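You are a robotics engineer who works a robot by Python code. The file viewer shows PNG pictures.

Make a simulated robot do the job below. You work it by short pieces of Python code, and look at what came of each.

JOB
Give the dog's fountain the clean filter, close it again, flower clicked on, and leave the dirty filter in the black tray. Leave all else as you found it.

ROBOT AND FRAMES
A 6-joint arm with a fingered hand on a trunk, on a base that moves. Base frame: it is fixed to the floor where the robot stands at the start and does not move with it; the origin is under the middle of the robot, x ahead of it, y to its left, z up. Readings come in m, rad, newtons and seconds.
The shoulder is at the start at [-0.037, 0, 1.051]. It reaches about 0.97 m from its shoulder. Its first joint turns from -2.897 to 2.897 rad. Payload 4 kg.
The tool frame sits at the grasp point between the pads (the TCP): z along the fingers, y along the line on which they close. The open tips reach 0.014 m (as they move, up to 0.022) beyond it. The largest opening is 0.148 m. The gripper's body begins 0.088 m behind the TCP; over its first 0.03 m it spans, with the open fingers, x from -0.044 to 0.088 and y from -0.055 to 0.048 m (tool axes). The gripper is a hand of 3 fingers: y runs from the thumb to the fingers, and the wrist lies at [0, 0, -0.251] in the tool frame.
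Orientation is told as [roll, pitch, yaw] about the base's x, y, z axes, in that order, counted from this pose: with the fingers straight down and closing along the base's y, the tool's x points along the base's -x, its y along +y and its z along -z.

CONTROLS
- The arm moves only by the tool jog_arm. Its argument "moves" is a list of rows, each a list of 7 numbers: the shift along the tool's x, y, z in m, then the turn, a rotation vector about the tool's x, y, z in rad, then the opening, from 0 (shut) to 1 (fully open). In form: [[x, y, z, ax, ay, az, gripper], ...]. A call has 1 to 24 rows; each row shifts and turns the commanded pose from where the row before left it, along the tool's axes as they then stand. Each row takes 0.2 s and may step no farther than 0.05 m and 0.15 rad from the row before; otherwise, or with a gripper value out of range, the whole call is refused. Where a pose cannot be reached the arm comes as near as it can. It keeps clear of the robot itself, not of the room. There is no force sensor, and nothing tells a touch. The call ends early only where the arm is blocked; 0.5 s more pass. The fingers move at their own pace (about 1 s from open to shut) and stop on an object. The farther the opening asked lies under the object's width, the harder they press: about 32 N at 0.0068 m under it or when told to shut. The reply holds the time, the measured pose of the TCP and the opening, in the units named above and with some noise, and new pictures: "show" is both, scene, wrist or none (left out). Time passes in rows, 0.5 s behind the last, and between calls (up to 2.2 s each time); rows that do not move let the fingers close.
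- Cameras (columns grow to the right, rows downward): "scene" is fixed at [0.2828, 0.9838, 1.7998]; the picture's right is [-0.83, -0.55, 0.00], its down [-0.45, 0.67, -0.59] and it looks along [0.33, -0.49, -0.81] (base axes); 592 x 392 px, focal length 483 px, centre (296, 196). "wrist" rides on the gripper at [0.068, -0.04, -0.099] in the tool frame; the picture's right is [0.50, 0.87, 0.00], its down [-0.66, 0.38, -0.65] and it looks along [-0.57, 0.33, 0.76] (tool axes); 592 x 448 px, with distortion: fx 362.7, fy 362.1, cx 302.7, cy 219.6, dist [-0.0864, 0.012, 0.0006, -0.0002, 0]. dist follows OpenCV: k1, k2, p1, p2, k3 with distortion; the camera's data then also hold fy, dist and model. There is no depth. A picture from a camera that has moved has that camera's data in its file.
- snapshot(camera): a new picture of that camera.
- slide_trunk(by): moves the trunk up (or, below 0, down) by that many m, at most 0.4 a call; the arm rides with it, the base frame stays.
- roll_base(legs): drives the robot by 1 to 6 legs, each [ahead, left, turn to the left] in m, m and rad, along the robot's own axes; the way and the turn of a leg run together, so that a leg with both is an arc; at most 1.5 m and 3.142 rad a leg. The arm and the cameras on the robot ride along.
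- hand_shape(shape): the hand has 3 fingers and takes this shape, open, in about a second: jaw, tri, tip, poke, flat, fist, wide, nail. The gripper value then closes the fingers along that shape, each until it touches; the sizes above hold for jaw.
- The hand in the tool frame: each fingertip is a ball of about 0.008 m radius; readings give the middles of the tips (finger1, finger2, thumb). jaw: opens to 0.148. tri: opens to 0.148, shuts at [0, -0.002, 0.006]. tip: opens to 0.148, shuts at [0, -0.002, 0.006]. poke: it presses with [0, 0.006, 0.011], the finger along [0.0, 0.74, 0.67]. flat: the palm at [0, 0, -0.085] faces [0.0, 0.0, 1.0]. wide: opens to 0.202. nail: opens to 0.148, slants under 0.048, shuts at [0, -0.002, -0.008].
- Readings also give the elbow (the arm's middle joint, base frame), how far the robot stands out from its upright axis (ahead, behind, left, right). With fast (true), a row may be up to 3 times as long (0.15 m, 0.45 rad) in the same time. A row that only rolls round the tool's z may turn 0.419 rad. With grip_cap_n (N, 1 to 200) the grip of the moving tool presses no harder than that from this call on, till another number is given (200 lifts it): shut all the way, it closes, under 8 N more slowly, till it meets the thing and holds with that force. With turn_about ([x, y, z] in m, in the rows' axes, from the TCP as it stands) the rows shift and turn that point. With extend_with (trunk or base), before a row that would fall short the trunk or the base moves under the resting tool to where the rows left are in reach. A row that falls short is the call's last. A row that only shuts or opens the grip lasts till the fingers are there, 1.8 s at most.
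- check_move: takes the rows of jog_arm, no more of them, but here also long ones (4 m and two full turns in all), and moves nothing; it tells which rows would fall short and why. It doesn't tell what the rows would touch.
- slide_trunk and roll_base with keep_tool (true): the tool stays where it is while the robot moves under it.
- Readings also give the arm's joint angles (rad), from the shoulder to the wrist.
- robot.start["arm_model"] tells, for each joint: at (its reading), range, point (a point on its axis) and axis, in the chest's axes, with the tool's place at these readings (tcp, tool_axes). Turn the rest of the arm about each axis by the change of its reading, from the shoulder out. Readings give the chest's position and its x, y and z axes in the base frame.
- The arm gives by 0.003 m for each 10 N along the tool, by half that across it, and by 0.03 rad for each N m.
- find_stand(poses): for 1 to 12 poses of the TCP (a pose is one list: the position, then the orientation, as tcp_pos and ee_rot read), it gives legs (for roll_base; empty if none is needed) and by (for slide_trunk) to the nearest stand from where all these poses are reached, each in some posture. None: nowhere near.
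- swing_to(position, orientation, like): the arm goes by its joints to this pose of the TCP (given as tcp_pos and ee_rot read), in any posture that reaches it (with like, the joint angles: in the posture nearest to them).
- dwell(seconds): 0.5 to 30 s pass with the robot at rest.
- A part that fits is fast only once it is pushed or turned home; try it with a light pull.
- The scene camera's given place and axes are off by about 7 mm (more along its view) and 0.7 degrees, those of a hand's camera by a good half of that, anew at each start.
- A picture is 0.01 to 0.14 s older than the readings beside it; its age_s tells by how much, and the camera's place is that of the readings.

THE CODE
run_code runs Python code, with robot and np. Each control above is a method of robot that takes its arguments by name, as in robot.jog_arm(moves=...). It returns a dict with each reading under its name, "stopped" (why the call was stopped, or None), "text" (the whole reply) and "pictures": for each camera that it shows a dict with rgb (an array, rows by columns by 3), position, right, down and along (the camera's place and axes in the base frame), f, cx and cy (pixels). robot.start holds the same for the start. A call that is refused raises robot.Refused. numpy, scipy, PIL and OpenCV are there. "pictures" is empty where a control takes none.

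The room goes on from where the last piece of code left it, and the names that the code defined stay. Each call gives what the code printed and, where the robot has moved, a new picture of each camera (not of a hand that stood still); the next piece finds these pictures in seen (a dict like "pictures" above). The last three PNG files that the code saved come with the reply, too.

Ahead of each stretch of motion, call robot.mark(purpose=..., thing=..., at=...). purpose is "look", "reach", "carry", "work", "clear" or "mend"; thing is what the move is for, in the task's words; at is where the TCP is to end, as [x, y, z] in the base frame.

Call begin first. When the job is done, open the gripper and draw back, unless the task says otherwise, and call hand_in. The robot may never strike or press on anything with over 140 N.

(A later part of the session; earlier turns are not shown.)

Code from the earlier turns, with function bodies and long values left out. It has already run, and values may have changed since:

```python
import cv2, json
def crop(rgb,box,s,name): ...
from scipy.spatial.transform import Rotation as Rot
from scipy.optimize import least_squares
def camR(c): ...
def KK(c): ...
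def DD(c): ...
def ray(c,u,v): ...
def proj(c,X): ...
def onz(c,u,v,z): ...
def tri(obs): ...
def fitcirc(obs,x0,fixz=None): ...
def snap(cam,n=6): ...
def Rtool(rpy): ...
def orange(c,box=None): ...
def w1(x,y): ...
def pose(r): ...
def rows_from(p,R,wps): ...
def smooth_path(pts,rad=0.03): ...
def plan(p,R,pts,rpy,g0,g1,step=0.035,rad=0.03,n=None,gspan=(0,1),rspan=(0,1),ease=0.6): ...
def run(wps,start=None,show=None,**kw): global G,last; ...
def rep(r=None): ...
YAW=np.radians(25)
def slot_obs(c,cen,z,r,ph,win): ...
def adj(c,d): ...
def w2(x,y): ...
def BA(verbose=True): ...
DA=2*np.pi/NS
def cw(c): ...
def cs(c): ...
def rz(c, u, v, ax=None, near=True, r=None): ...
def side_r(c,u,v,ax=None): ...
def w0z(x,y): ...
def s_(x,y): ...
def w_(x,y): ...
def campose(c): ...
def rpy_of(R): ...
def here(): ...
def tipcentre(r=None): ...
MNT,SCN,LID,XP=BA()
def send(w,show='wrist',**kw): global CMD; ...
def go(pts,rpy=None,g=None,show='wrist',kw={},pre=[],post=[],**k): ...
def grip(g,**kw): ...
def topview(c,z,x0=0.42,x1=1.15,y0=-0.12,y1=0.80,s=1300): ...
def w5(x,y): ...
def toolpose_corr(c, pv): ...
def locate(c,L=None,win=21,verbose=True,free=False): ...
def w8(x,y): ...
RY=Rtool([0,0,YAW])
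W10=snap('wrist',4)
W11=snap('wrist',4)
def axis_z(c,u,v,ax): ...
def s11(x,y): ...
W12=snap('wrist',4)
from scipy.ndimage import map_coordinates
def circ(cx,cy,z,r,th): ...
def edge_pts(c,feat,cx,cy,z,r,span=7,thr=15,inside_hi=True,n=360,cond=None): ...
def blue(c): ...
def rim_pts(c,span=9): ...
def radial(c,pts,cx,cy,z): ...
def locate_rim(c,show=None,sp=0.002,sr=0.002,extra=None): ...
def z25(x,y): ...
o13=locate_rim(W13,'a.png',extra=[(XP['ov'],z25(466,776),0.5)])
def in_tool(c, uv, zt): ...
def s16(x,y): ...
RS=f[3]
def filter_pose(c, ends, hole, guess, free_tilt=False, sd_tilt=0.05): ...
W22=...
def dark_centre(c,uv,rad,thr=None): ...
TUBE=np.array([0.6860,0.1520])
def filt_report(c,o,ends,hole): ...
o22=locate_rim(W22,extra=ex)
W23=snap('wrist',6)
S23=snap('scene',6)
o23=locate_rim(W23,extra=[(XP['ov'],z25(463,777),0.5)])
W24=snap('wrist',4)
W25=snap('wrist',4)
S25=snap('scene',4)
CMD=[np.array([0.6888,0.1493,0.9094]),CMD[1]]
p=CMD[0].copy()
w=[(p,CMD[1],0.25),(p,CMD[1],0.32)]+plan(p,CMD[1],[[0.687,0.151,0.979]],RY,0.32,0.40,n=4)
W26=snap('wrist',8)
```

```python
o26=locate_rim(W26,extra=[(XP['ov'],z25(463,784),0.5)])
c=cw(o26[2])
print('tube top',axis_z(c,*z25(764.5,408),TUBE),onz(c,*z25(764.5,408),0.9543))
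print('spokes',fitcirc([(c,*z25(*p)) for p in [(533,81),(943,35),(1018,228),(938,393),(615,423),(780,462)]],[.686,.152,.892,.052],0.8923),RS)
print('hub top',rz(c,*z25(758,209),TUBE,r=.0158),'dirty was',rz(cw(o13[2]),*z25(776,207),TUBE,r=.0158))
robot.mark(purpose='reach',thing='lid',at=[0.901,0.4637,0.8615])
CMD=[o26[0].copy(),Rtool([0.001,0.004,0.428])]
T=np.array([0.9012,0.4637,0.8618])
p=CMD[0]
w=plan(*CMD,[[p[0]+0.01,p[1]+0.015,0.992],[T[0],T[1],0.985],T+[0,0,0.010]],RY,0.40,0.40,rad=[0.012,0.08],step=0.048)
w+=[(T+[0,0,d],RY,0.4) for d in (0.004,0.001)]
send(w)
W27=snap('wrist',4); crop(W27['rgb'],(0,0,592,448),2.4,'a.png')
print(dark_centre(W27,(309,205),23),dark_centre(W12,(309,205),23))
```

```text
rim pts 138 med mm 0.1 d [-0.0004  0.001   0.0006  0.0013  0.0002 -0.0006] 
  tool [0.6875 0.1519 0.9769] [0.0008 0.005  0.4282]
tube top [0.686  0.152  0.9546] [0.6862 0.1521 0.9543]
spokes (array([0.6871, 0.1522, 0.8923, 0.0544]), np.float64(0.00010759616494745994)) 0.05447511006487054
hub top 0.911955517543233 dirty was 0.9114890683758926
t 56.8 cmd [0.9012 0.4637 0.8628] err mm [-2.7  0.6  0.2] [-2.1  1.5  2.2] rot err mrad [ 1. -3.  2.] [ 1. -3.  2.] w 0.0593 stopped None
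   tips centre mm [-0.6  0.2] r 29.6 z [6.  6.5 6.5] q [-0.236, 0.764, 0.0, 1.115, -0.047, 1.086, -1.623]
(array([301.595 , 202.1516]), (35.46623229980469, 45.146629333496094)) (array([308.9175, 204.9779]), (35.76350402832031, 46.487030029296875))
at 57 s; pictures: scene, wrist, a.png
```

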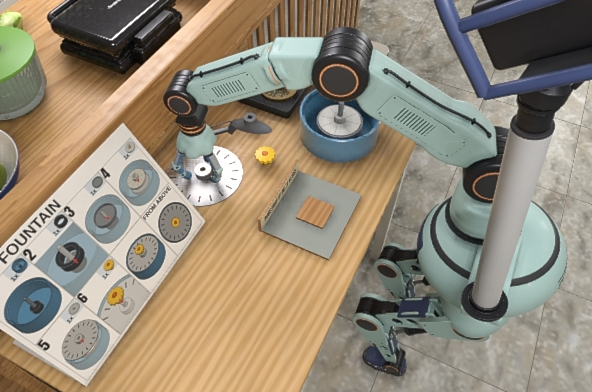

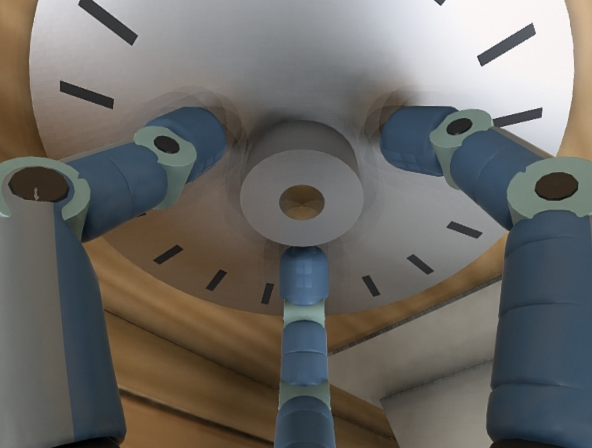

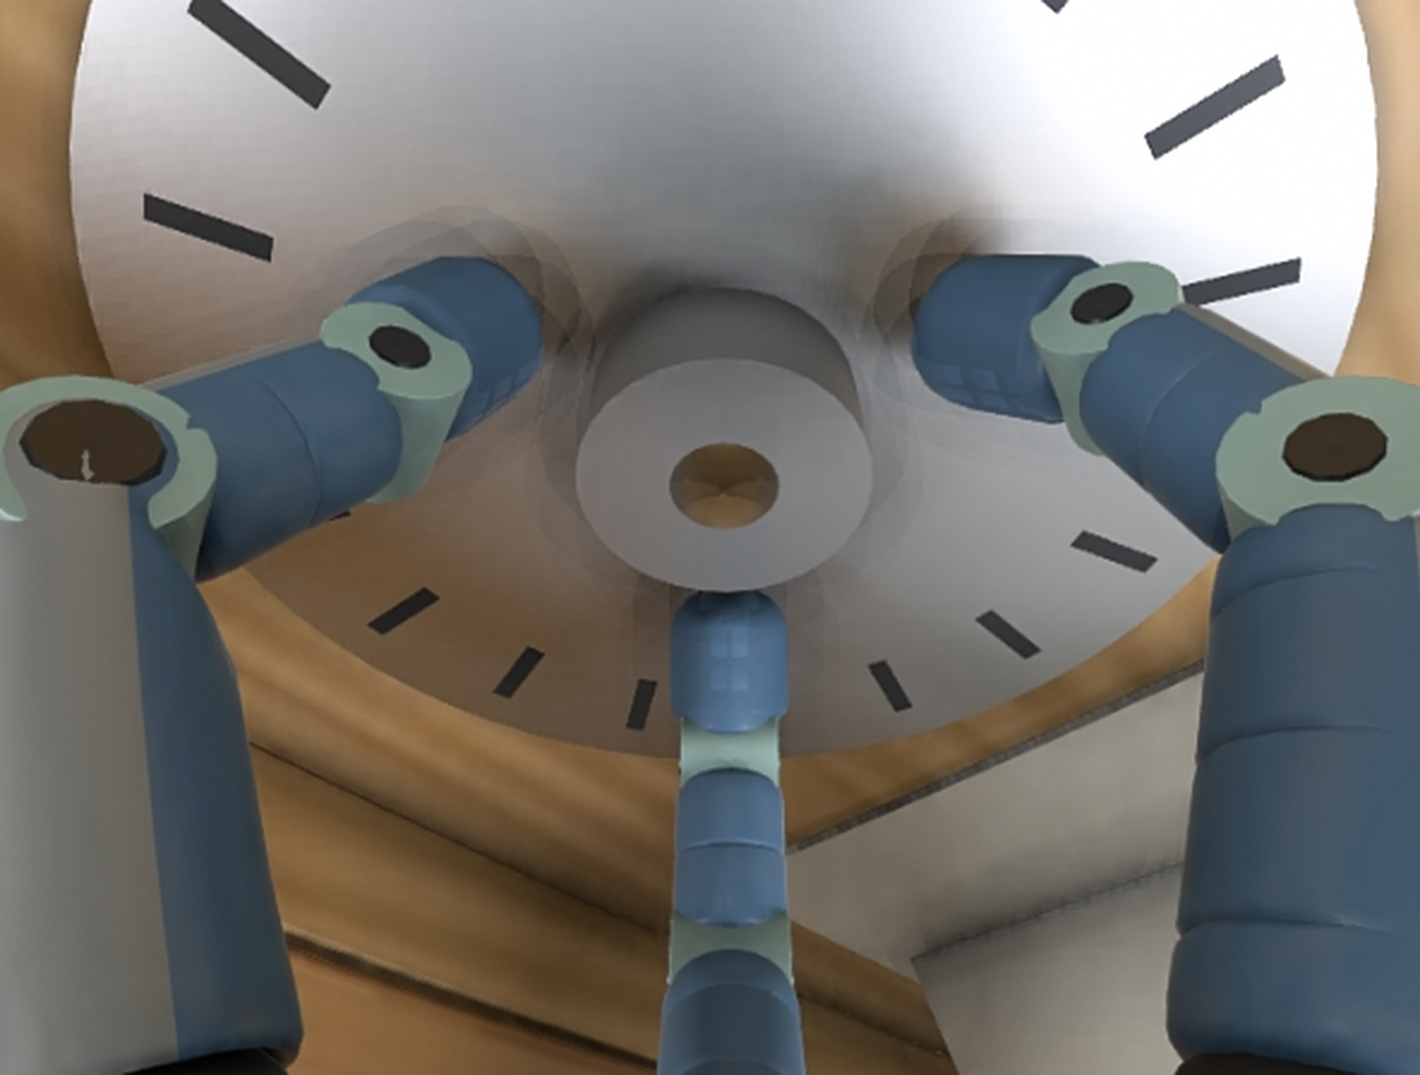

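```python
LH=0.0195 # hub top above the slots
def lid_pose(c,hole=(307,204),verbose=True):
    p,R=campose(c); cc=cw(c); hc,_=dark_centre(c,hole,23); hc,_=dark_centre(c,hc,23)
    top=p+R@in_tool(c,hc,-0.003)
    best=None
    for ph_ in np.linspace(0,DA,10,endpoint=False):
        so=slot_obs(cc,top[:2],top[2]-LH,LID[3],ph_,21)
        if not so: continue
        o=np.array(so); a=ph_+o[:,0]*DA
        e=np.linalg.norm(proj(cc,circ(top[0],top[1],top[2]-LH,LID[3],a))-o[:,1:],axis=1)
        sc_=np.sum(np.exp(-(e/6)**2))
        if best is None or sc_>best[0]: best=(sc_,ph_,o)
    _,ph_,o=best
    def res(x):
        Rr=Rot.from_rotvec([x[4],x[5],0]).as_matrix(); a=x[3]+o[:,0]*DA
        X=x[:3]+circ(0,0,-LH,LID[3],a)@Rr.T
        return np.r_[(proj(cc,X)-o[:,1:]).ravel()/0.3,(proj(cc,x[:3])[0]-hc)/0.5]
    r=least_squares(res,np.r_[top,ph_,0,0],loss='cauchy',x_scale=.001); x=r.x
    n=Rot.from_rotvec([x[4],x[5],0]).apply([0,0,1])
    ht,nt=R.T@(x[:3]-p),R.T@n
    if verbose: print('lid hub top in tool',ht,'normal in tool',nt,'world tilt',x[4:],'res px',(np.linalg.norm(r.fun.reshape(-1,2),axis=1)*.3).round(1))
    return ht,nt
for c in (W10,W11,W12): lid_pose(c)
ht,nt=lid_pose(W27,(301.6,202))
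d=ht-np.array([0.0008,0.0015,-0.003]); print('shift in tool',d)
T=CMD[0]+CMD[1]@d
send([(T,RY,0.36),(T,RY,0.0)],grip_cap_n=25)
W28=snap('wrist',4); crop(W28['rgb'],(0,0,592,448),2.4,'a.png'); lid_pose(W28)
```

```text
lid hub top in tool [ 0.0014  0.0016 -0.0032] normal in tool [ 0.0067  0.0189 -0.9998] world tilt [-0.017 -0.017] res px [ 0.3  0.2  0.1  0.3  0.5 15.5  0.2  0.3  0.1  3.5  0.1]
lid hub top in tool [ 0.0014  0.0016 -0.0034] normal in tool [ 0.0033  0.0064 -1.    ] world tilt [-0.0075 -0.008 ] res px [ 0.4  0.3  0.2  2.8  0.3  0.3  8.9 13.3  0.   0.1  0.1  4.   0.2]
lid hub top in tool [ 0.0013  0.0015 -0.0034] normal in tool [-0.0058 -0.0036 -1.    ] world tilt [-0.0016  0.0034] res px [0.5 0.4 0.1 7.1 0.2 0.3 0.4 0.9 0.  0.1 0.2]
lid hub top in tool [-0.0004 -0.0004 -0.001 ] normal in tool [-0.0059  0.0005 -1.    ] world tilt [-0.0015  0.002 ] res px [ 0.3  0.3  0.1 14.2  0.2  0.3  0.3  1.1  0.1  0.1  0.2]
shift in tool [-0.0012 -0.0019  0.002 ]
t 59.4 cmd [0.9031 0.4625 0.8608] err mm [-1.3  0.5  2. ] [-2.7  0.4  2.1] rot err mrad [ 1. -3.  2.] [ 0. -4.  1.] w 0.035 stopped None
   tips centre mm [2.7 3.1] r 16.5 z [4.9 4.9 5.7] q [-0.232, 0.773, 0.0, 1.103, -0.045, 1.087, -1.627]
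lid hub top in tool [ 0.004   0.0025 -0.0034] normal in tool [-0.0052  0.0076 -1.    ] world tilt [-0.0087 -0.0022] res px [ 0.5  0.4  1.7  0.2  0.2  0.2  5.5 17.5  0.1  0.1  0.1  2.   0.3]
at 59 s; pictures: scene, wrist, a.png
```

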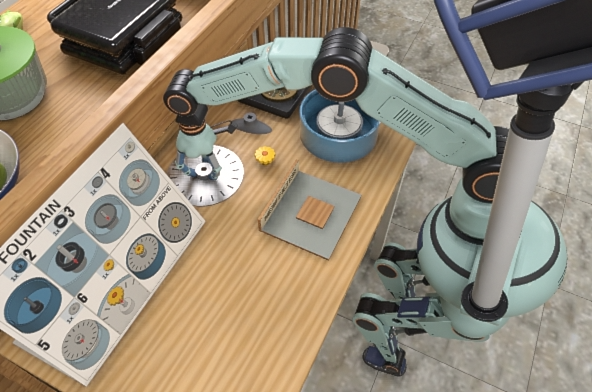

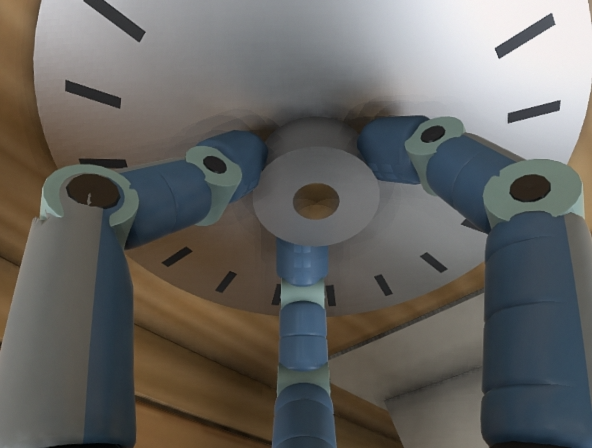

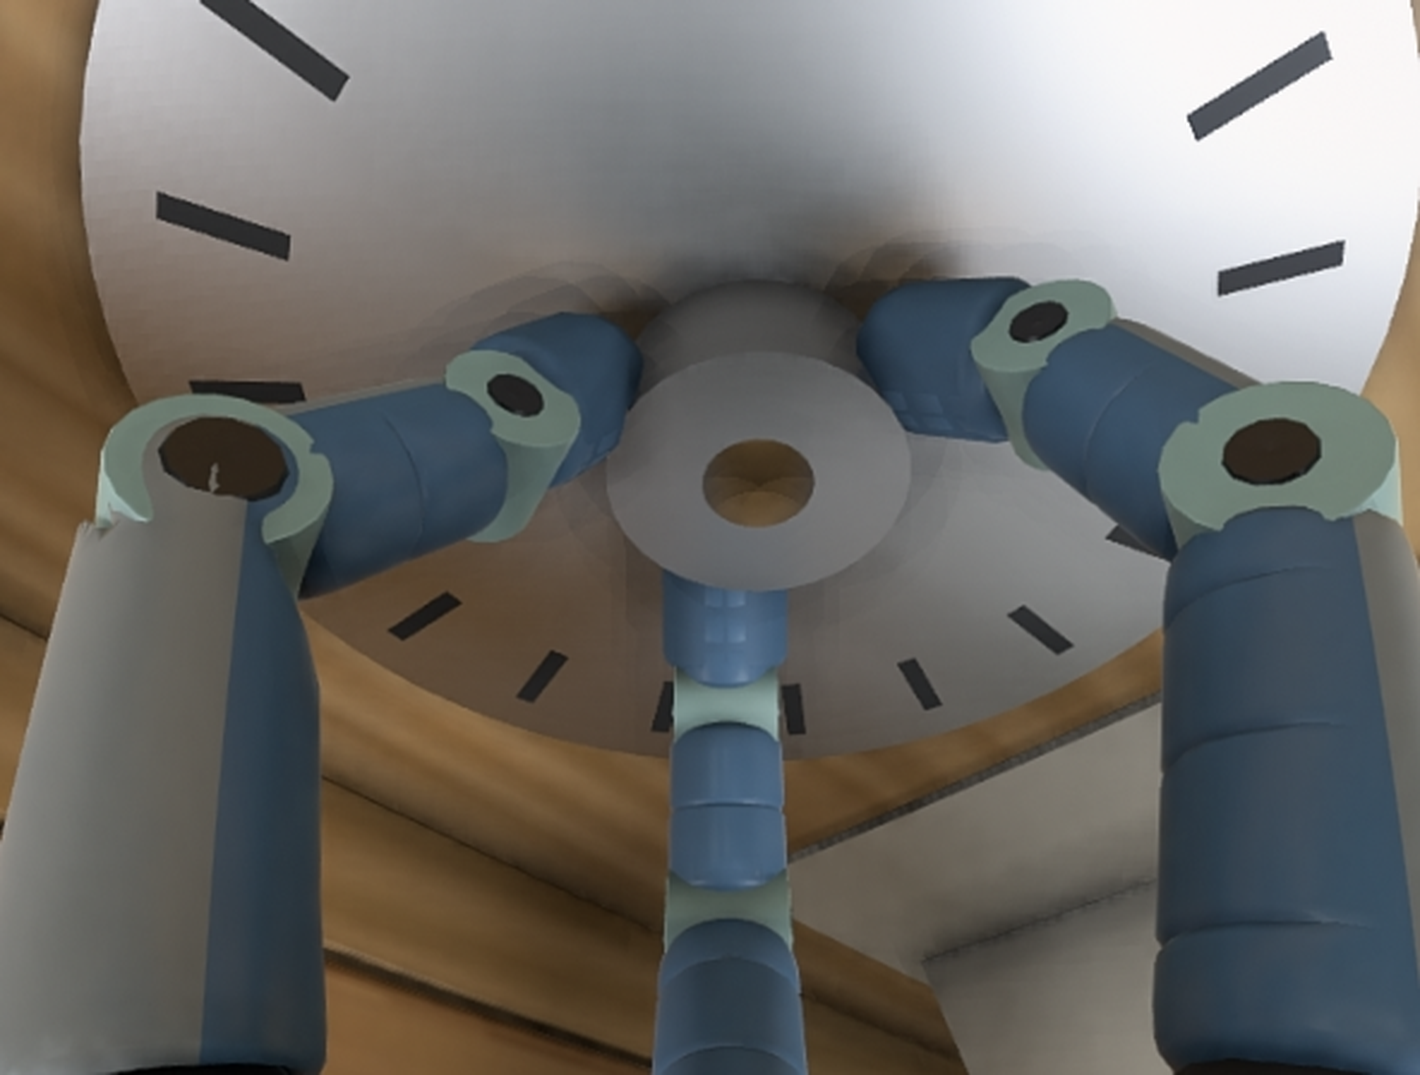

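```python
ht,nt=lid_pose(W28,(316,201))
CMD=[np.array([0.9011,0.4629,0.8625]),Rtool([0.0005,-0.0035,YAW+0.0015])]
robot.mark(purpose='carry',thing='lid',at=[0.689,0.151,0.936])
T=np.r_[TUBE,0.990]-RY@ht; print(T)
p=CMD[0]
w=[(p+[0,0,0.005],CMD[1],0.)]+plan(p+[0,0,0.005],CMD[1],[[p[0],p[1],1.008],[T[0],T[1],1.002],T],RY,0,0,rad=[0.08,0.014],step=0.044)
send(w)
W29=snap('wrist',8); S29=snap('scene',8); crop(W29['rgb'],(0,0,592,448),2.5,'a.png'); ht,nt=lid_pose(W29,(316,201)); crop(S29['rgb'],(285,50,395,170),8,'c.png')
```

```text
lid hub top in tool [ 0.004   0.0025 -0.0034] normal in tool [-0.0052  0.0076 -1.    ] world tilt [-0.0087 -0.0022] res px [ 0.5  0.4  1.7  0.2  0.2  0.2  5.5 17.5  0.1  0.1  0.1  2.   0.2]
[0.6907 0.1515 0.9866]
t 63.0 cmd [0.6907 0.1515 0.9866] err mm [ 1.4 -1.4 -2. ] [ 0.4 -1.7 -0.2] rot err mrad [ 3. -2.  2.] [ 3. -2.  3.] w 0.0353 stopped None
   tips centre mm [2.6 3.9] r 16.2 z [4.9 4.9 4.3] q [0.38, 0.024, 0.0, 2.018, 0.086, 0.934, -2.302]
lid hub top in tool [ 0.0043  0.0032 -0.0038] normal in tool [-0.0028  0.0269 -0.9996] world tilt [-0.0222 -0.0108] res px [0.5 0.3 2.8 0.1 0.2 0.3 4.1 0.2 0.5 0.  8.8 0.1]
at 63 s; pictures: scene, wrist, a.png, c.png
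```

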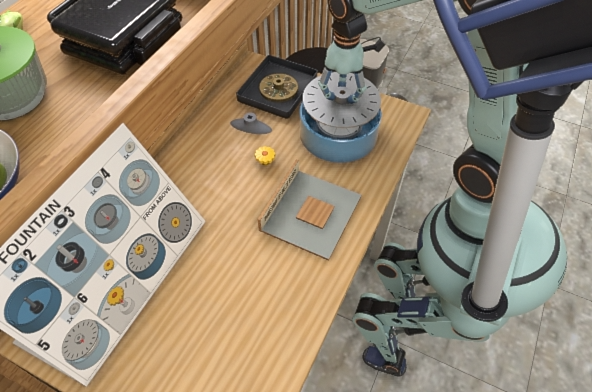

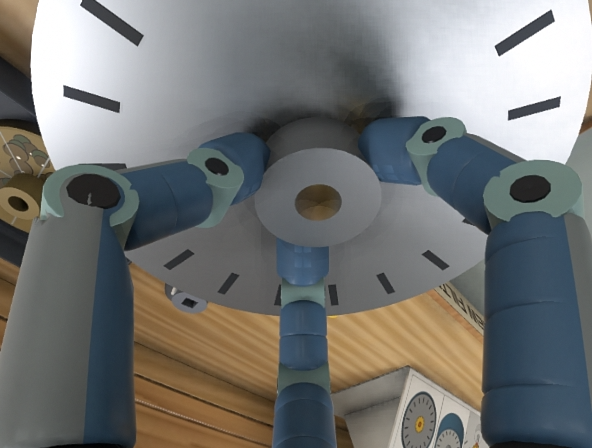

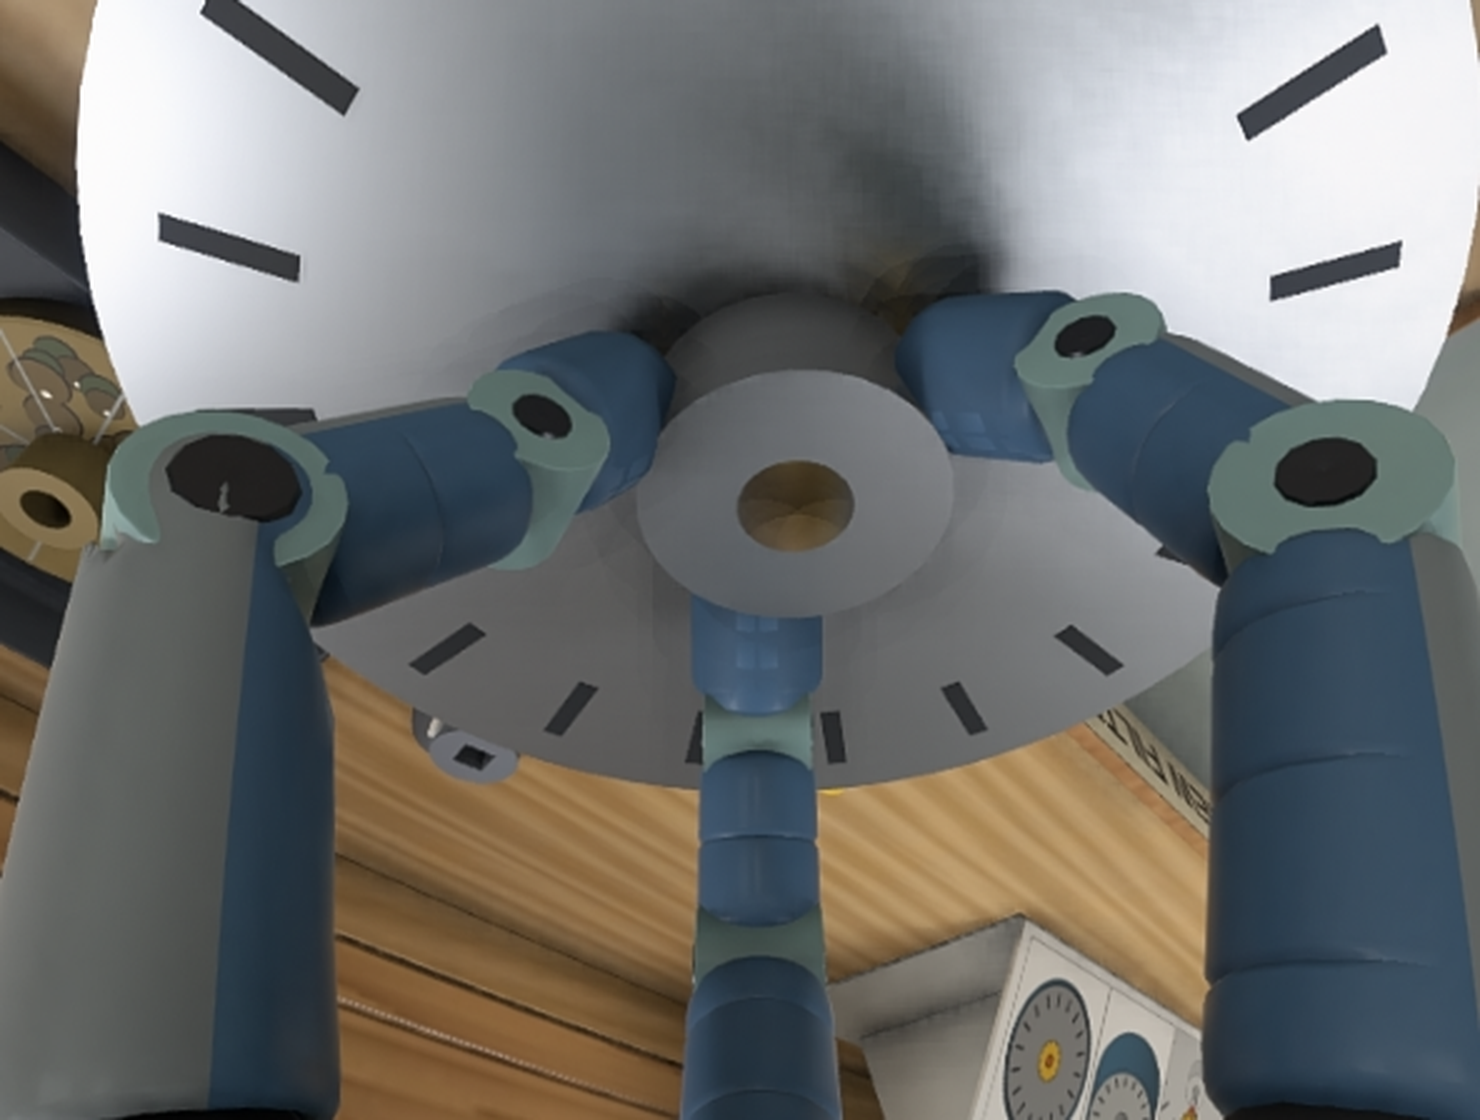

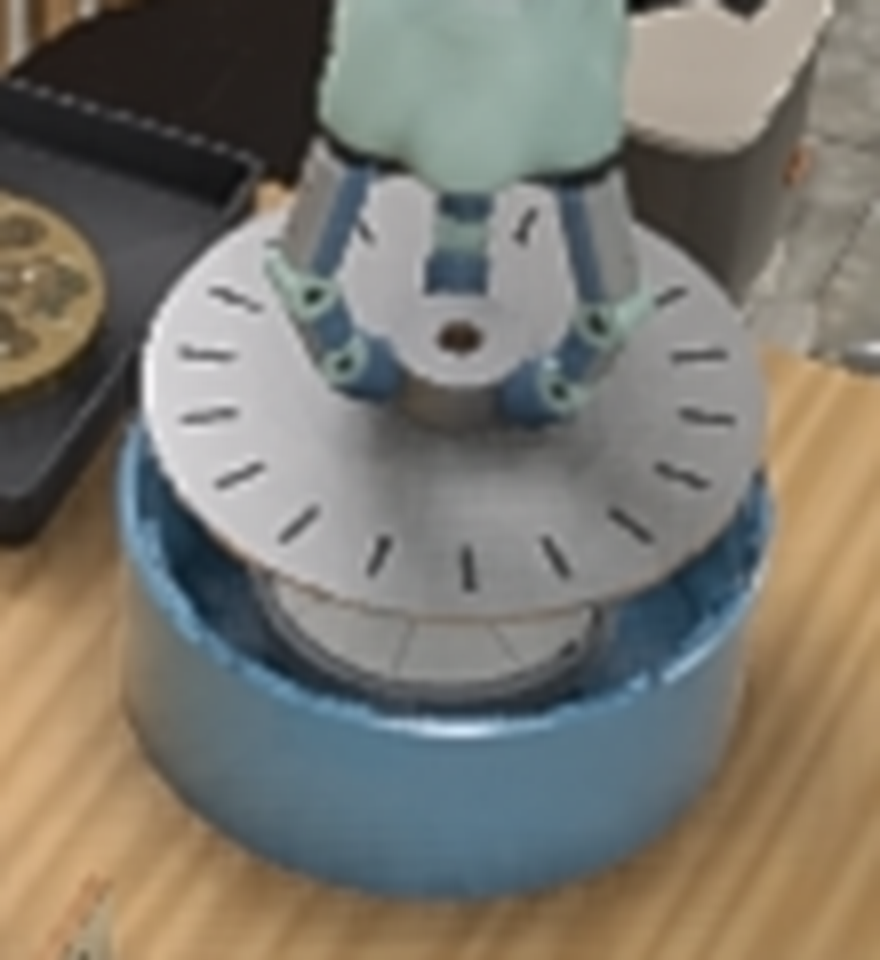

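```python
o24=locate_rim(W24,extra=[(XP['ov'],z25(456,807),0.5)])
REFS=[(W23,cw(o23[2])),(W22,cw(o22[2])),(W24,cw(o24[2])),(W26,cw(o26[2]))]
c23=REFS[0][1]
cardfl=tri([(c23,*z25(1045,1080)),(cs(S23),175.0,222.0)]); print(cardfl)
FE={'ov':(XP['ov'],7),'dhole':(onz(c23,*z25(32,528),0.875),10),'dspots':(onz(c23,*z25(55,405),0.856),13),'cardfl':(cardfl[0],10),
    'cardc':(onz(c23,*z25(1015,934),0.84),10),'cardring':(cardfl[0]+[-0.02,-0.003,-0.03],12),'side':(onz(c23,*z25(862,1040),0.84),8)}
o_,d_=ray(c23,*z25(1140,770)); a_=np.array([0.6999,0.3292]); nrm=np.array([np.cos(.132),np.sin(.132)]); t_=((a_-o_[:2])@nrm)/(d_[:2]@nrm); FE['sign']=(o_+d_*t_,9)
def gray(c): return cv2.GaussianBlur(cv2.cvtColor(c['rgb'],cv2.COLOR_RGB2GRAY).astype(np.float32),(0,0),0.6)
def match(cref_img,cref,cimg,cc,X,h):
    # patch facing the camera at X, sampled in both views
    g0,g1=gray(cref_img),gray(cimg); Rr=camR(cc); dist=(X-cc['position'])@Rr[:,2]
    ii,jj=np.meshgrid(np.arange(-h,h+1),np.arange(-h,h+1)); Pn=X+(ii.ravel()[:,None]*Rr[:,0]+jj.ravel()[:,None]*Rr[:,1])*dist/363
    a=proj(cref,Pn); b=proj(cc,Pn)
    ok=(a[:,0]>1)&(a[:,0]<590)&(a[:,1]<446)&(b[:,0]>3)&(b[:,0]<588)&(b[:,1]<444)
    if ok.mean()<.6: return None
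    a,b=a[ok],b[ok]; t=map_coordinates(g0,[a[:,1],a[:,0]],order=1); t=(t-t.mean())/t.std()
    def f(d):
        v=map_coordinates(g1,[b[:,1]+d[1],b[:,0]+d[0]],order=1); return (v-v.mean())/v.std()-t
    best=min(((np.sum(f((x,y))**2),x,y) for x in range(-5,6) for y in range(-5,6)))
    r=least_squares(f,np.array(best[1:],float)+.01,loss='soft_l1',f_scale=.3,diff_step=None,x_scale=1)
    return proj(cc,X)[0]+r.x,1-np.mean(r.fun**2)/2
def locate_bg(c,refs=None):
    outs=[]
    for img,cr in (refs or REFS):
        d=np.zeros(6)
        for it in range(2):
            cc=cw(adj(c,d)); ob=[]
            for k,(X,h) in FE.items():
                m=match(img,cr,c,cc,X,h)
                if m is not None and m[1]>0.85: ob.append((k,X,m[0],m[1]))
            def res(d):
                cc=cw(adj(c,d)); return np.r_[np.ravel([(proj(cc,X)[0]-uv)/0.25 for k,X,uv,q in ob]),d[:3]/0.002,d[3:]/0.003]
            r=least_squares(res,d,loss='soft_l1',x_scale=.001); d=r.x
        p,R=toolpose_corr(c,d); outs.append(d)
        print(p,rpy_of(R),[(k,round(float(e),2)) for (k,_,_,q),e in zip(ob,np.linalg.norm(r.fun[:-6].reshape(-1,2),axis=1)*.25)])
    d=np.mean(outs,0); p,R=toolpose_corr(c,d); return p,R,adj(c,d)
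print('test on W26',o26[0]); locate_bg(W26,REFS[:3])
print('W29'); o29=locate_bg(W29)
def lid_report(o,ht,nt,S=None):
    top=o[0]+o[1]@ht; n=o[1]@nt; bot=top-n*0.0235
    print('top-tube',((top[:2]-TUBE)*1000).round(2),'bottom-tube',((bot[:2]-TUBE)*1000).round(2),'bottom z',round(bot[2],4),'normal',n)
    if S is not None:
        pr=proj(cs(S),top)[0]; print('scene seen',dark_centre(S,pr,3.2)[0],'predicted',pr+[0.24,-0.19])
    return top,n
top,n=lid_report(o29,ht,nt,S29)
```

```text
rim pts 132 med mm 0.08 d [ 0.0009  0.0011  0.0006 -0.     -0.0005 -0.0001] 
  tool [0.6888 0.1502 0.9723] [0.0002 0.0251 0.4383]
(array([0.8254, 0.6377, 0.9018]), [np.float64(0.00033562365740603397), np.float64(0.00033562365740577615)])
test on W26 [0.6875 0.1519 0.9769]
[0.6871 0.1519 0.9772] [0.0011 0.0039 0.4291] [('ov', 0.03), ('cardfl', 0.12), ('cardc', 0.13), ('cardring', 0.04), ('side', 0.12), ('sign', 0.08)]
[0.6866 0.152  0.9768] [-0.0001  0.0024  0.4281] [('ov', 0.03), ('cardfl', 0.2), ('cardc', 0.32), ('cardring', 0.16), ('side', 0.93), ('sign', 0.15)]
[0.6868 0.1519 0.9767] [0.0001 0.0028 0.428 ] [('ov', 0.01), ('cardfl', 0.13), ('cardc', 0.38), ('cardring', 0.12), ('side', 2.18), ('sign', 0.14)]
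W29
[0.6913 0.1508 0.9859] [ 0.0019 -0.0013  0.4384] [('ov', 0.07), ('dhole', 0.03), ('dspots', 0.05), ('cardfl', 0.05), ('cardc', 0.11), ('cardring', 0.01), ('side', 0.2), ('sign', 0.06)]
[0.6911 0.1511 0.9854] [ 0.0011 -0.0025  0.4378] [('ov', 0.09), ('dhole', 0.16), ('dspots', 0.09), ('cardfl', 0.16), ('cardc', 0.2), ('cardring', 0.2), ('side', 1.83), ('sign', 0.21)]
[0.6912 0.151  0.9856] [ 0.0009 -0.0016  0.4373] [('ov', 0.1), ('dhole', 0.0), ('dspots', 0.04), ('cardfl', 0.17), ('cardc', 0.22), ('cardring', 0.18), ('side', 1.78), ('sign', 0.23)]
[0.6918 0.151  0.9858] [0.0019 0.0005 0.4377] [('ov', 0.03), ('cardfl', 0.13), ('cardc', 0.12), ('cardring', 0.02), ('side', 0.26), ('sign', 0.09)]
top-tube [0.14 0.1 ] bottom-tube [ 0.36 -0.46] bottom z 0.966 normal [-0.0093  0.0237  0.9997]
scene seen [341.9905  91.7592] predicted [342.2393  91.6026]
at 63 s; pictures: none, as the robot has not moved
```

```python
CMD=[o29[0].copy(),o29[1].copy()]
Rn=Rot.from_rotvec(np.cross(n,[0,0,1])).as_matrix()@o29[1]
T=np.r_[TUBE,0.9812]-Rn@ht; print(T,rpy_of(Rn))
go([T],Rn,n=2)
W30=snap('wrist',8); S30=snap('scene',8); ht,nt=lid_pose(W30,(318,202)); o30=locate_bg(W30); top,n=lid_report(o30,ht,nt,S30)
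```

```text
[0.6912 0.151  0.9773] [ 0.0269 -0.0028  0.4377]
t 63.7 cmd [0.6912 0.151  0.9773] err mm [-0.7 -1.8 -0.3] [-1.8 -0.4 -0.2] rot err mrad [-3.  2.  0.] [-6.  3.  2.] w 0.0353 stopped None
   tips centre mm [2.6 3.9] r 16.2 z [4.9 4.9 4.3] q [0.389, 0.044, 0.0, 2.019, 0.108, 0.932, -2.327]
lid hub top in tool [ 0.0043  0.0032 -0.0038] normal in tool [-0.0019  0.0265 -0.9996] world tilt [-0.0055  0.0024] res px [ 0.4  0.3  2.8  0.1  0.2  0.3  3.3 14.4  0.1  0.6  0.1 11.  14.9  0.1]
[0.6903 0.1509 0.9781] [0.024  0.002  0.4387] [('ov', 0.04), ('dhole', 0.06), ('dspots', 0.04), ('cardfl', 0.06), ('cardc', 0.14), ('cardring', 0.04), ('side', 0.09), ('sign', 0.02)]
[0.69   0.1512 0.9773] [0.0229 0.0001 0.4381] [('ov', 0.14), ('dhole', 0.23), ('dspots', 0.09), ('cardfl', 0.15), ('cardc', 0.43), ('cardring', 0.2), ('side', 1.26), ('sign', 0.13)]
[0.6901 0.151  0.9778] [0.0228 0.0016 0.4375] [('ov', 0.07), ('dhole', 0.04), ('dspots', 0.06), ('cardfl', 0.12), ('cardc', 0.24), ('cardring', 0.13), ('side', 1.99), ('sign', 0.17)]
[0.6903 0.151  0.9778] [0.0233 0.0025 0.4372] [('ov', 0.04), ('cardfl', 0.06), ('cardc', 0.21), ('cardring', 0.09), ('side', 0.12), ('sign', 0.11)]
top-tube [-1.05  0.04] bottom-tube [-1.09 -0.06] bottom z 0.9582 normal [0.0017 0.0044 1.    ]
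scene seen [342.0969  94.3409] predicted [342.4107  94.1735]
at 64 s; pictures: scene, wrist
```

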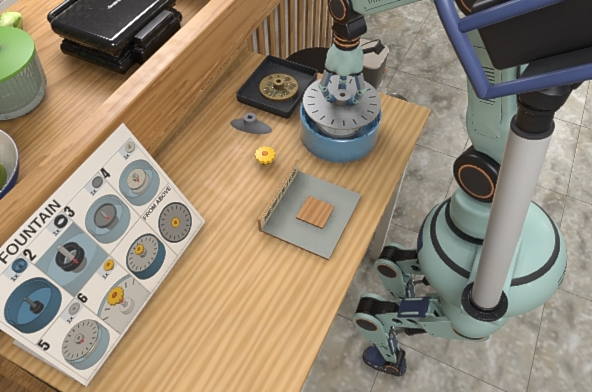

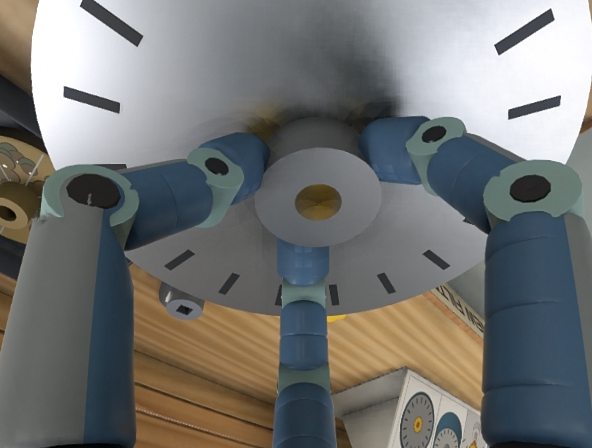

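```python
CMD=[o30[0].copy(),o30[1].copy()]
p=CMD[0]+[0.0007,-0.0001,0]
send([(p+[0,0,-d],CMD[1],0.0) for d in (0.0015,0.004,0.008,0.013)])
W31=snap('wrist',6); S31=snap('scene',6); ht,nt=lid_pose(W31,(318,202)); o31=locate_bg(W31); top,n=lid_report(o31,ht,nt,S31)
```

```text
t 64.8 cmd [0.6909 0.1509 0.9648] err mm [ 0.7 -1.1  0.5] [ 0.7 -0.6  1.1] rot err mrad [1. 1. 0.] [ 0. -0.  1.] w 0.0353 stopped None
   tips centre mm [3.1 4.2] r 16.5 z [5.6 4.9 4.3] q [0.384, 0.065, 0.0, 2.03, 0.108, 0.901, -2.325]
lid hub top in tool [ 0.0043  0.0032 -0.0038] normal in tool [-0.0026  0.0254 -0.9997] world tilt [-0.0033  0.0024] res px [ 0.5  0.4  2.8  0.   0.2  0.3  3.5 14.2  0.2  0.5  0.3 10.8 14.9  0.1]
[0.6921 0.1513 0.9657] [0.0241 0.0027 0.439 ] [('ov', 0.02), ('cardfl', 0.1), ('cardc', 0.13), ('cardring', 0.1), ('side', 0.3), ('sign', 0.06)]
[0.691  0.1514 0.9657] [0.0223 0.0013 0.4367] [('ov', 0.07), ('cardfl', 0.24), ('cardc', 0.48), ('cardring', 0.23), ('side', 1.53), ('sign', 0.37)]
[0.6914 0.1513 0.9657] [0.0226 0.0022 0.437 ] [('ov', 0.05), ('cardfl', 0.14), ('cardc', 0.32), ('cardring', 0.14), ('side', 1.28), ('sign', 0.34)]
[0.6923 0.1513 0.9655] [0.0237 0.0035 0.4378] [('ov', 0.03), ('cardfl', 0.13), ('cardc', 0.17), ('cardring', 0.02), ('side', 0.55), ('sign', 0.12)]
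top-tube [0.44 0.33] bottom-tube [0.36 0.23] bottom z 0.9461 normal [0.0036 0.0042 1.    ]
scene seen [341.1628  97.7775] predicted [341.4504  97.6708]
at 65 s; pictures: scene, wrist
```

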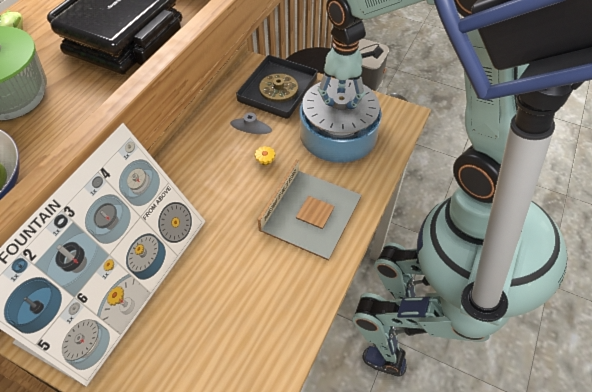

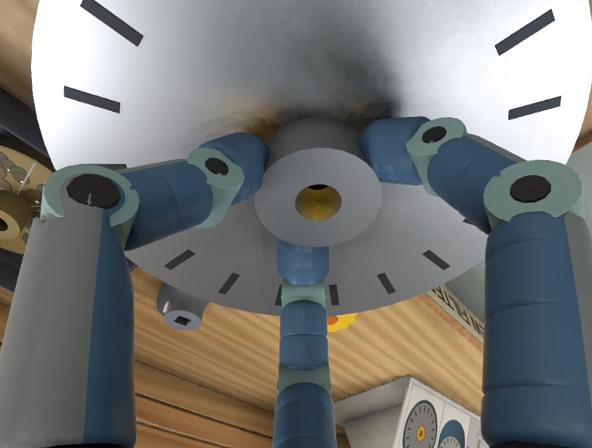

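```python
CMD=[o31[0].copy(),o31[1].copy()]
p=CMD[0]+[-0.0005,-0.0003,0]
send([(p+[0,0,-d],CMD[1],0.0) for d in (0.005,0.013,0.020,0.026,0.030,0.032)])
W32=snap('wrist',6); S32=snap('scene',6); o32=locate_rim(W32,'a.png'); crop(S32['rgb'],(285,50,395,170),8,'c.png')
```

```text
t 66.2 cmd [0.6912 0.151  0.9337] err mm [1.8 0.3 0.4] [ 1.  -1.4  1.5] rot err mrad [ 3. -1.  2.] [ 1. -2.  1.] w 0.0353 stopped None
   tips centre mm [4.  3.6] r 16.0 z [5.6 4.8 4.3] q [0.38, 0.113, 0.0, 2.065, 0.117, 0.813, -2.334]
rim pts 106 med mm 0.12 d [ 0.0009  0.0002 -0.0001  0.0008 -0.0004 -0.0004] 
  tool [0.6916 0.1501 0.9353] [0.0227 0.0004 0.4391]
at 66 s; pictures: scene, wrist, a.png, c.png
```

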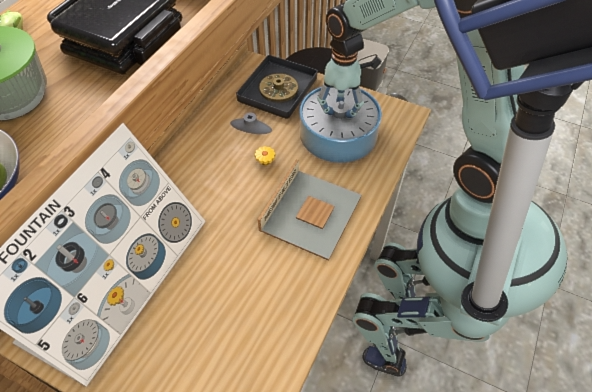

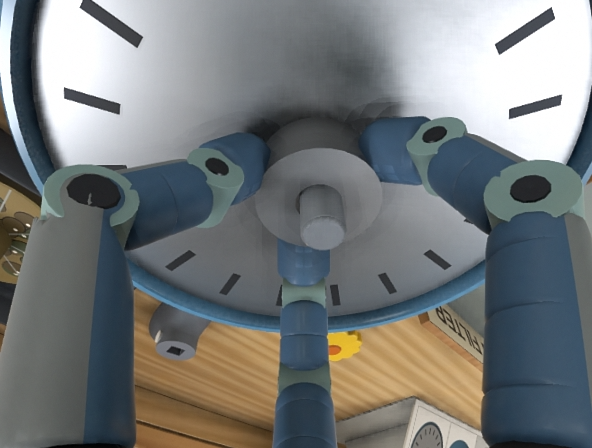

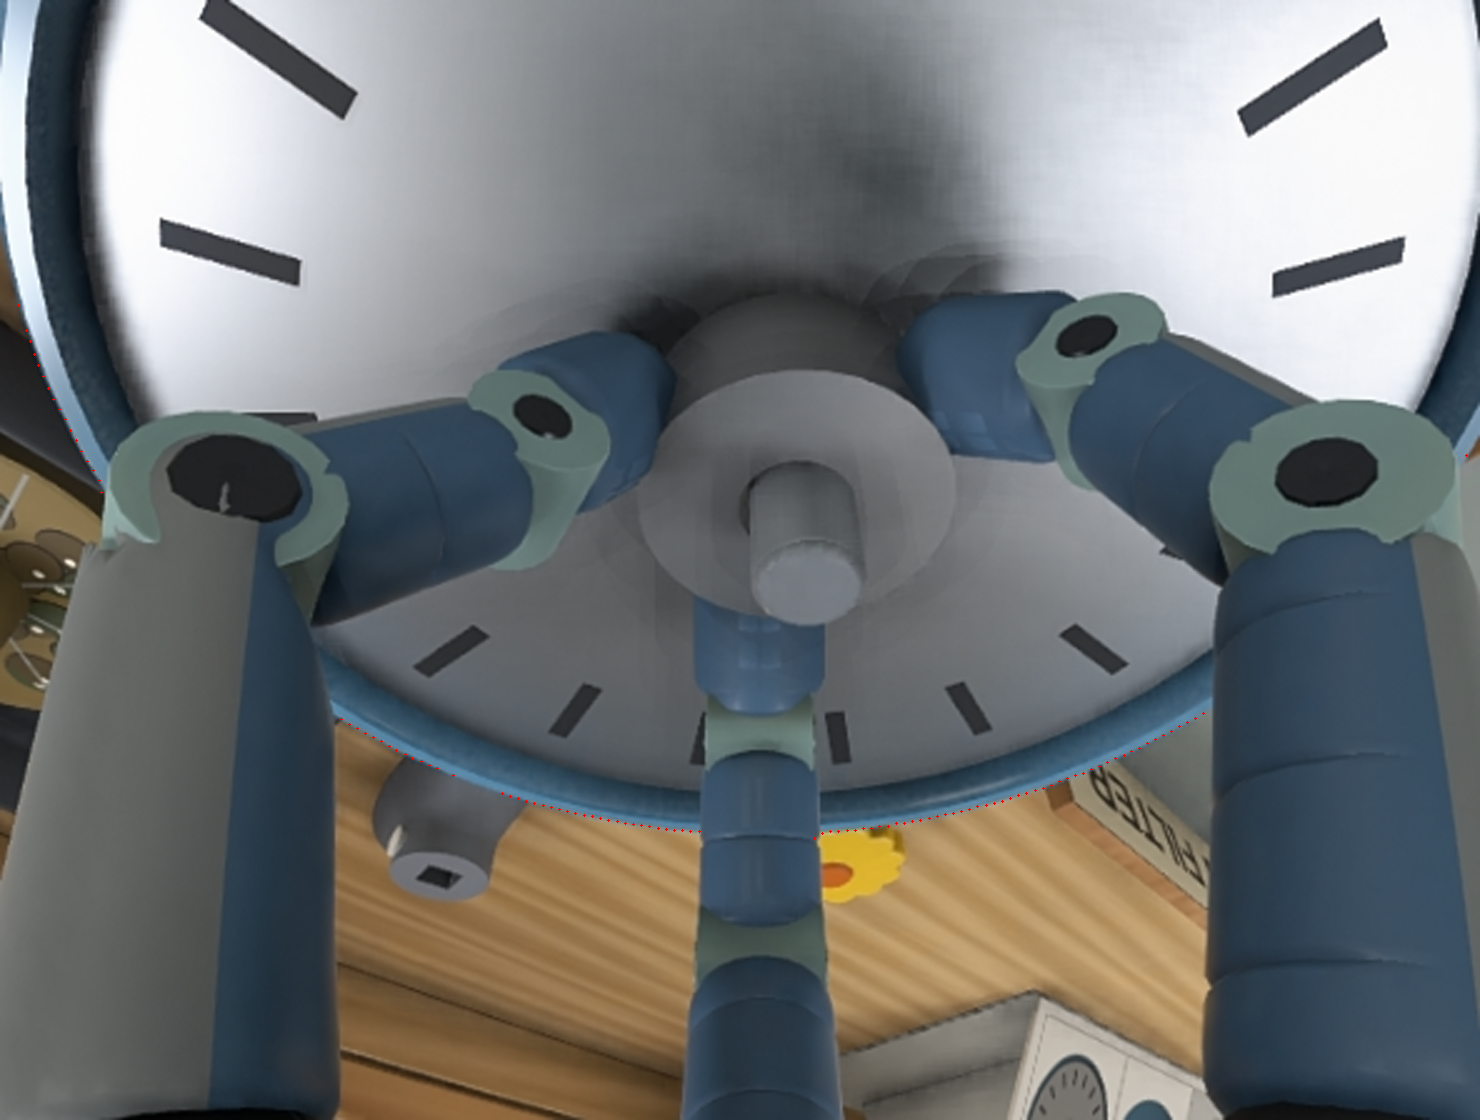

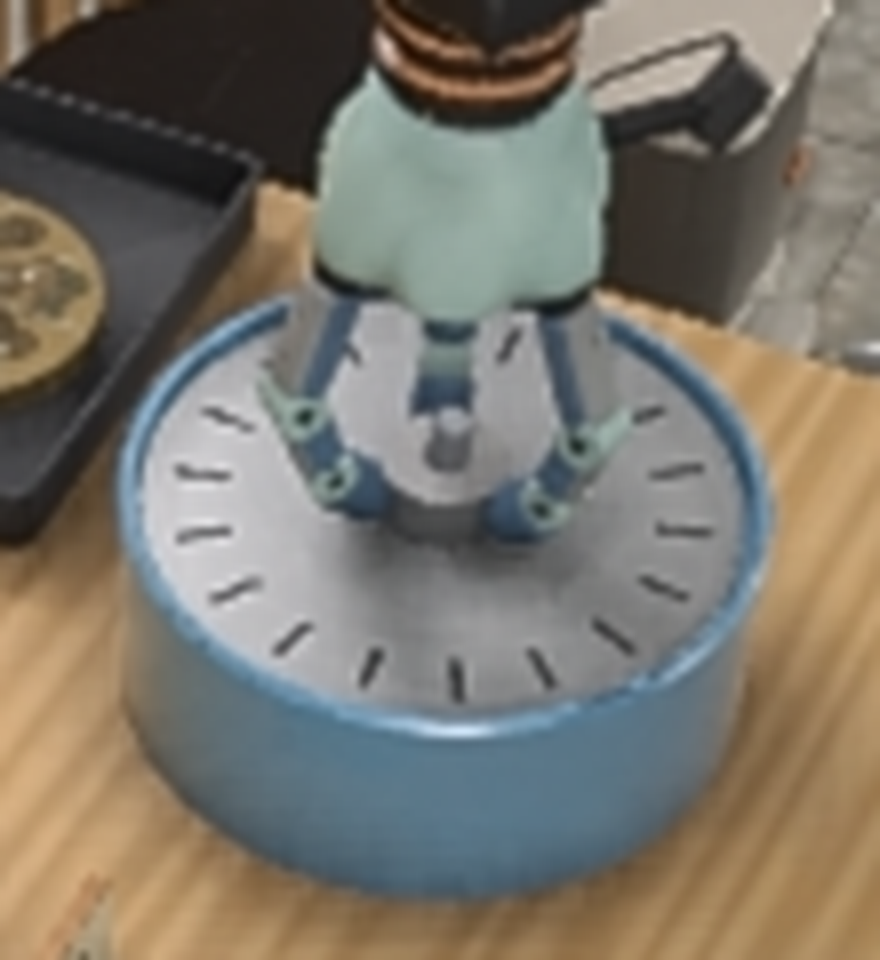

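```python
robot.mark(purpose='clear',thing='lid',at=[0.687,0.152,0.99])
CMD=[np.array([0.6917,0.1503,0.9345]),o32[1].copy()]
p=CMD[0].copy()
w=[(p,CMD[1],0.32),(p,CMD[1],0.42)]+plan(p,CMD[1],[[0.688,0.152,0.99]],RY,0.42,0.46,n=3)
send(w)
W33=snap('wrist',8); S33=snap('scene',6); o33=locate_rim(W33,'a.png')
```

```text
t 69.3 cmd [0.688 0.152 0.99 ] err mm [-0.6  0.6 -1.9] [-1.4  0.7 -1.4] rot err mrad [9. 2. 2.] [8. 2. 1.] w 0.0685 stopped None
   tips centre mm [-0.2  0. ] r 33.5 z [5.6 4.8 4.5] q [0.379, 0.01, 0.0, 2.026, 0.093, 0.944, -2.306]
rim pts 144 med mm 0.11 d [0.0002 0.0012 0.0008 0.0012 0.0005 0.0005] 
  tool [0.6872 0.154  0.9887] [ 0.0079 -0.0002  0.4371]
at 69 s; pictures: scene, wrist, a.png
```

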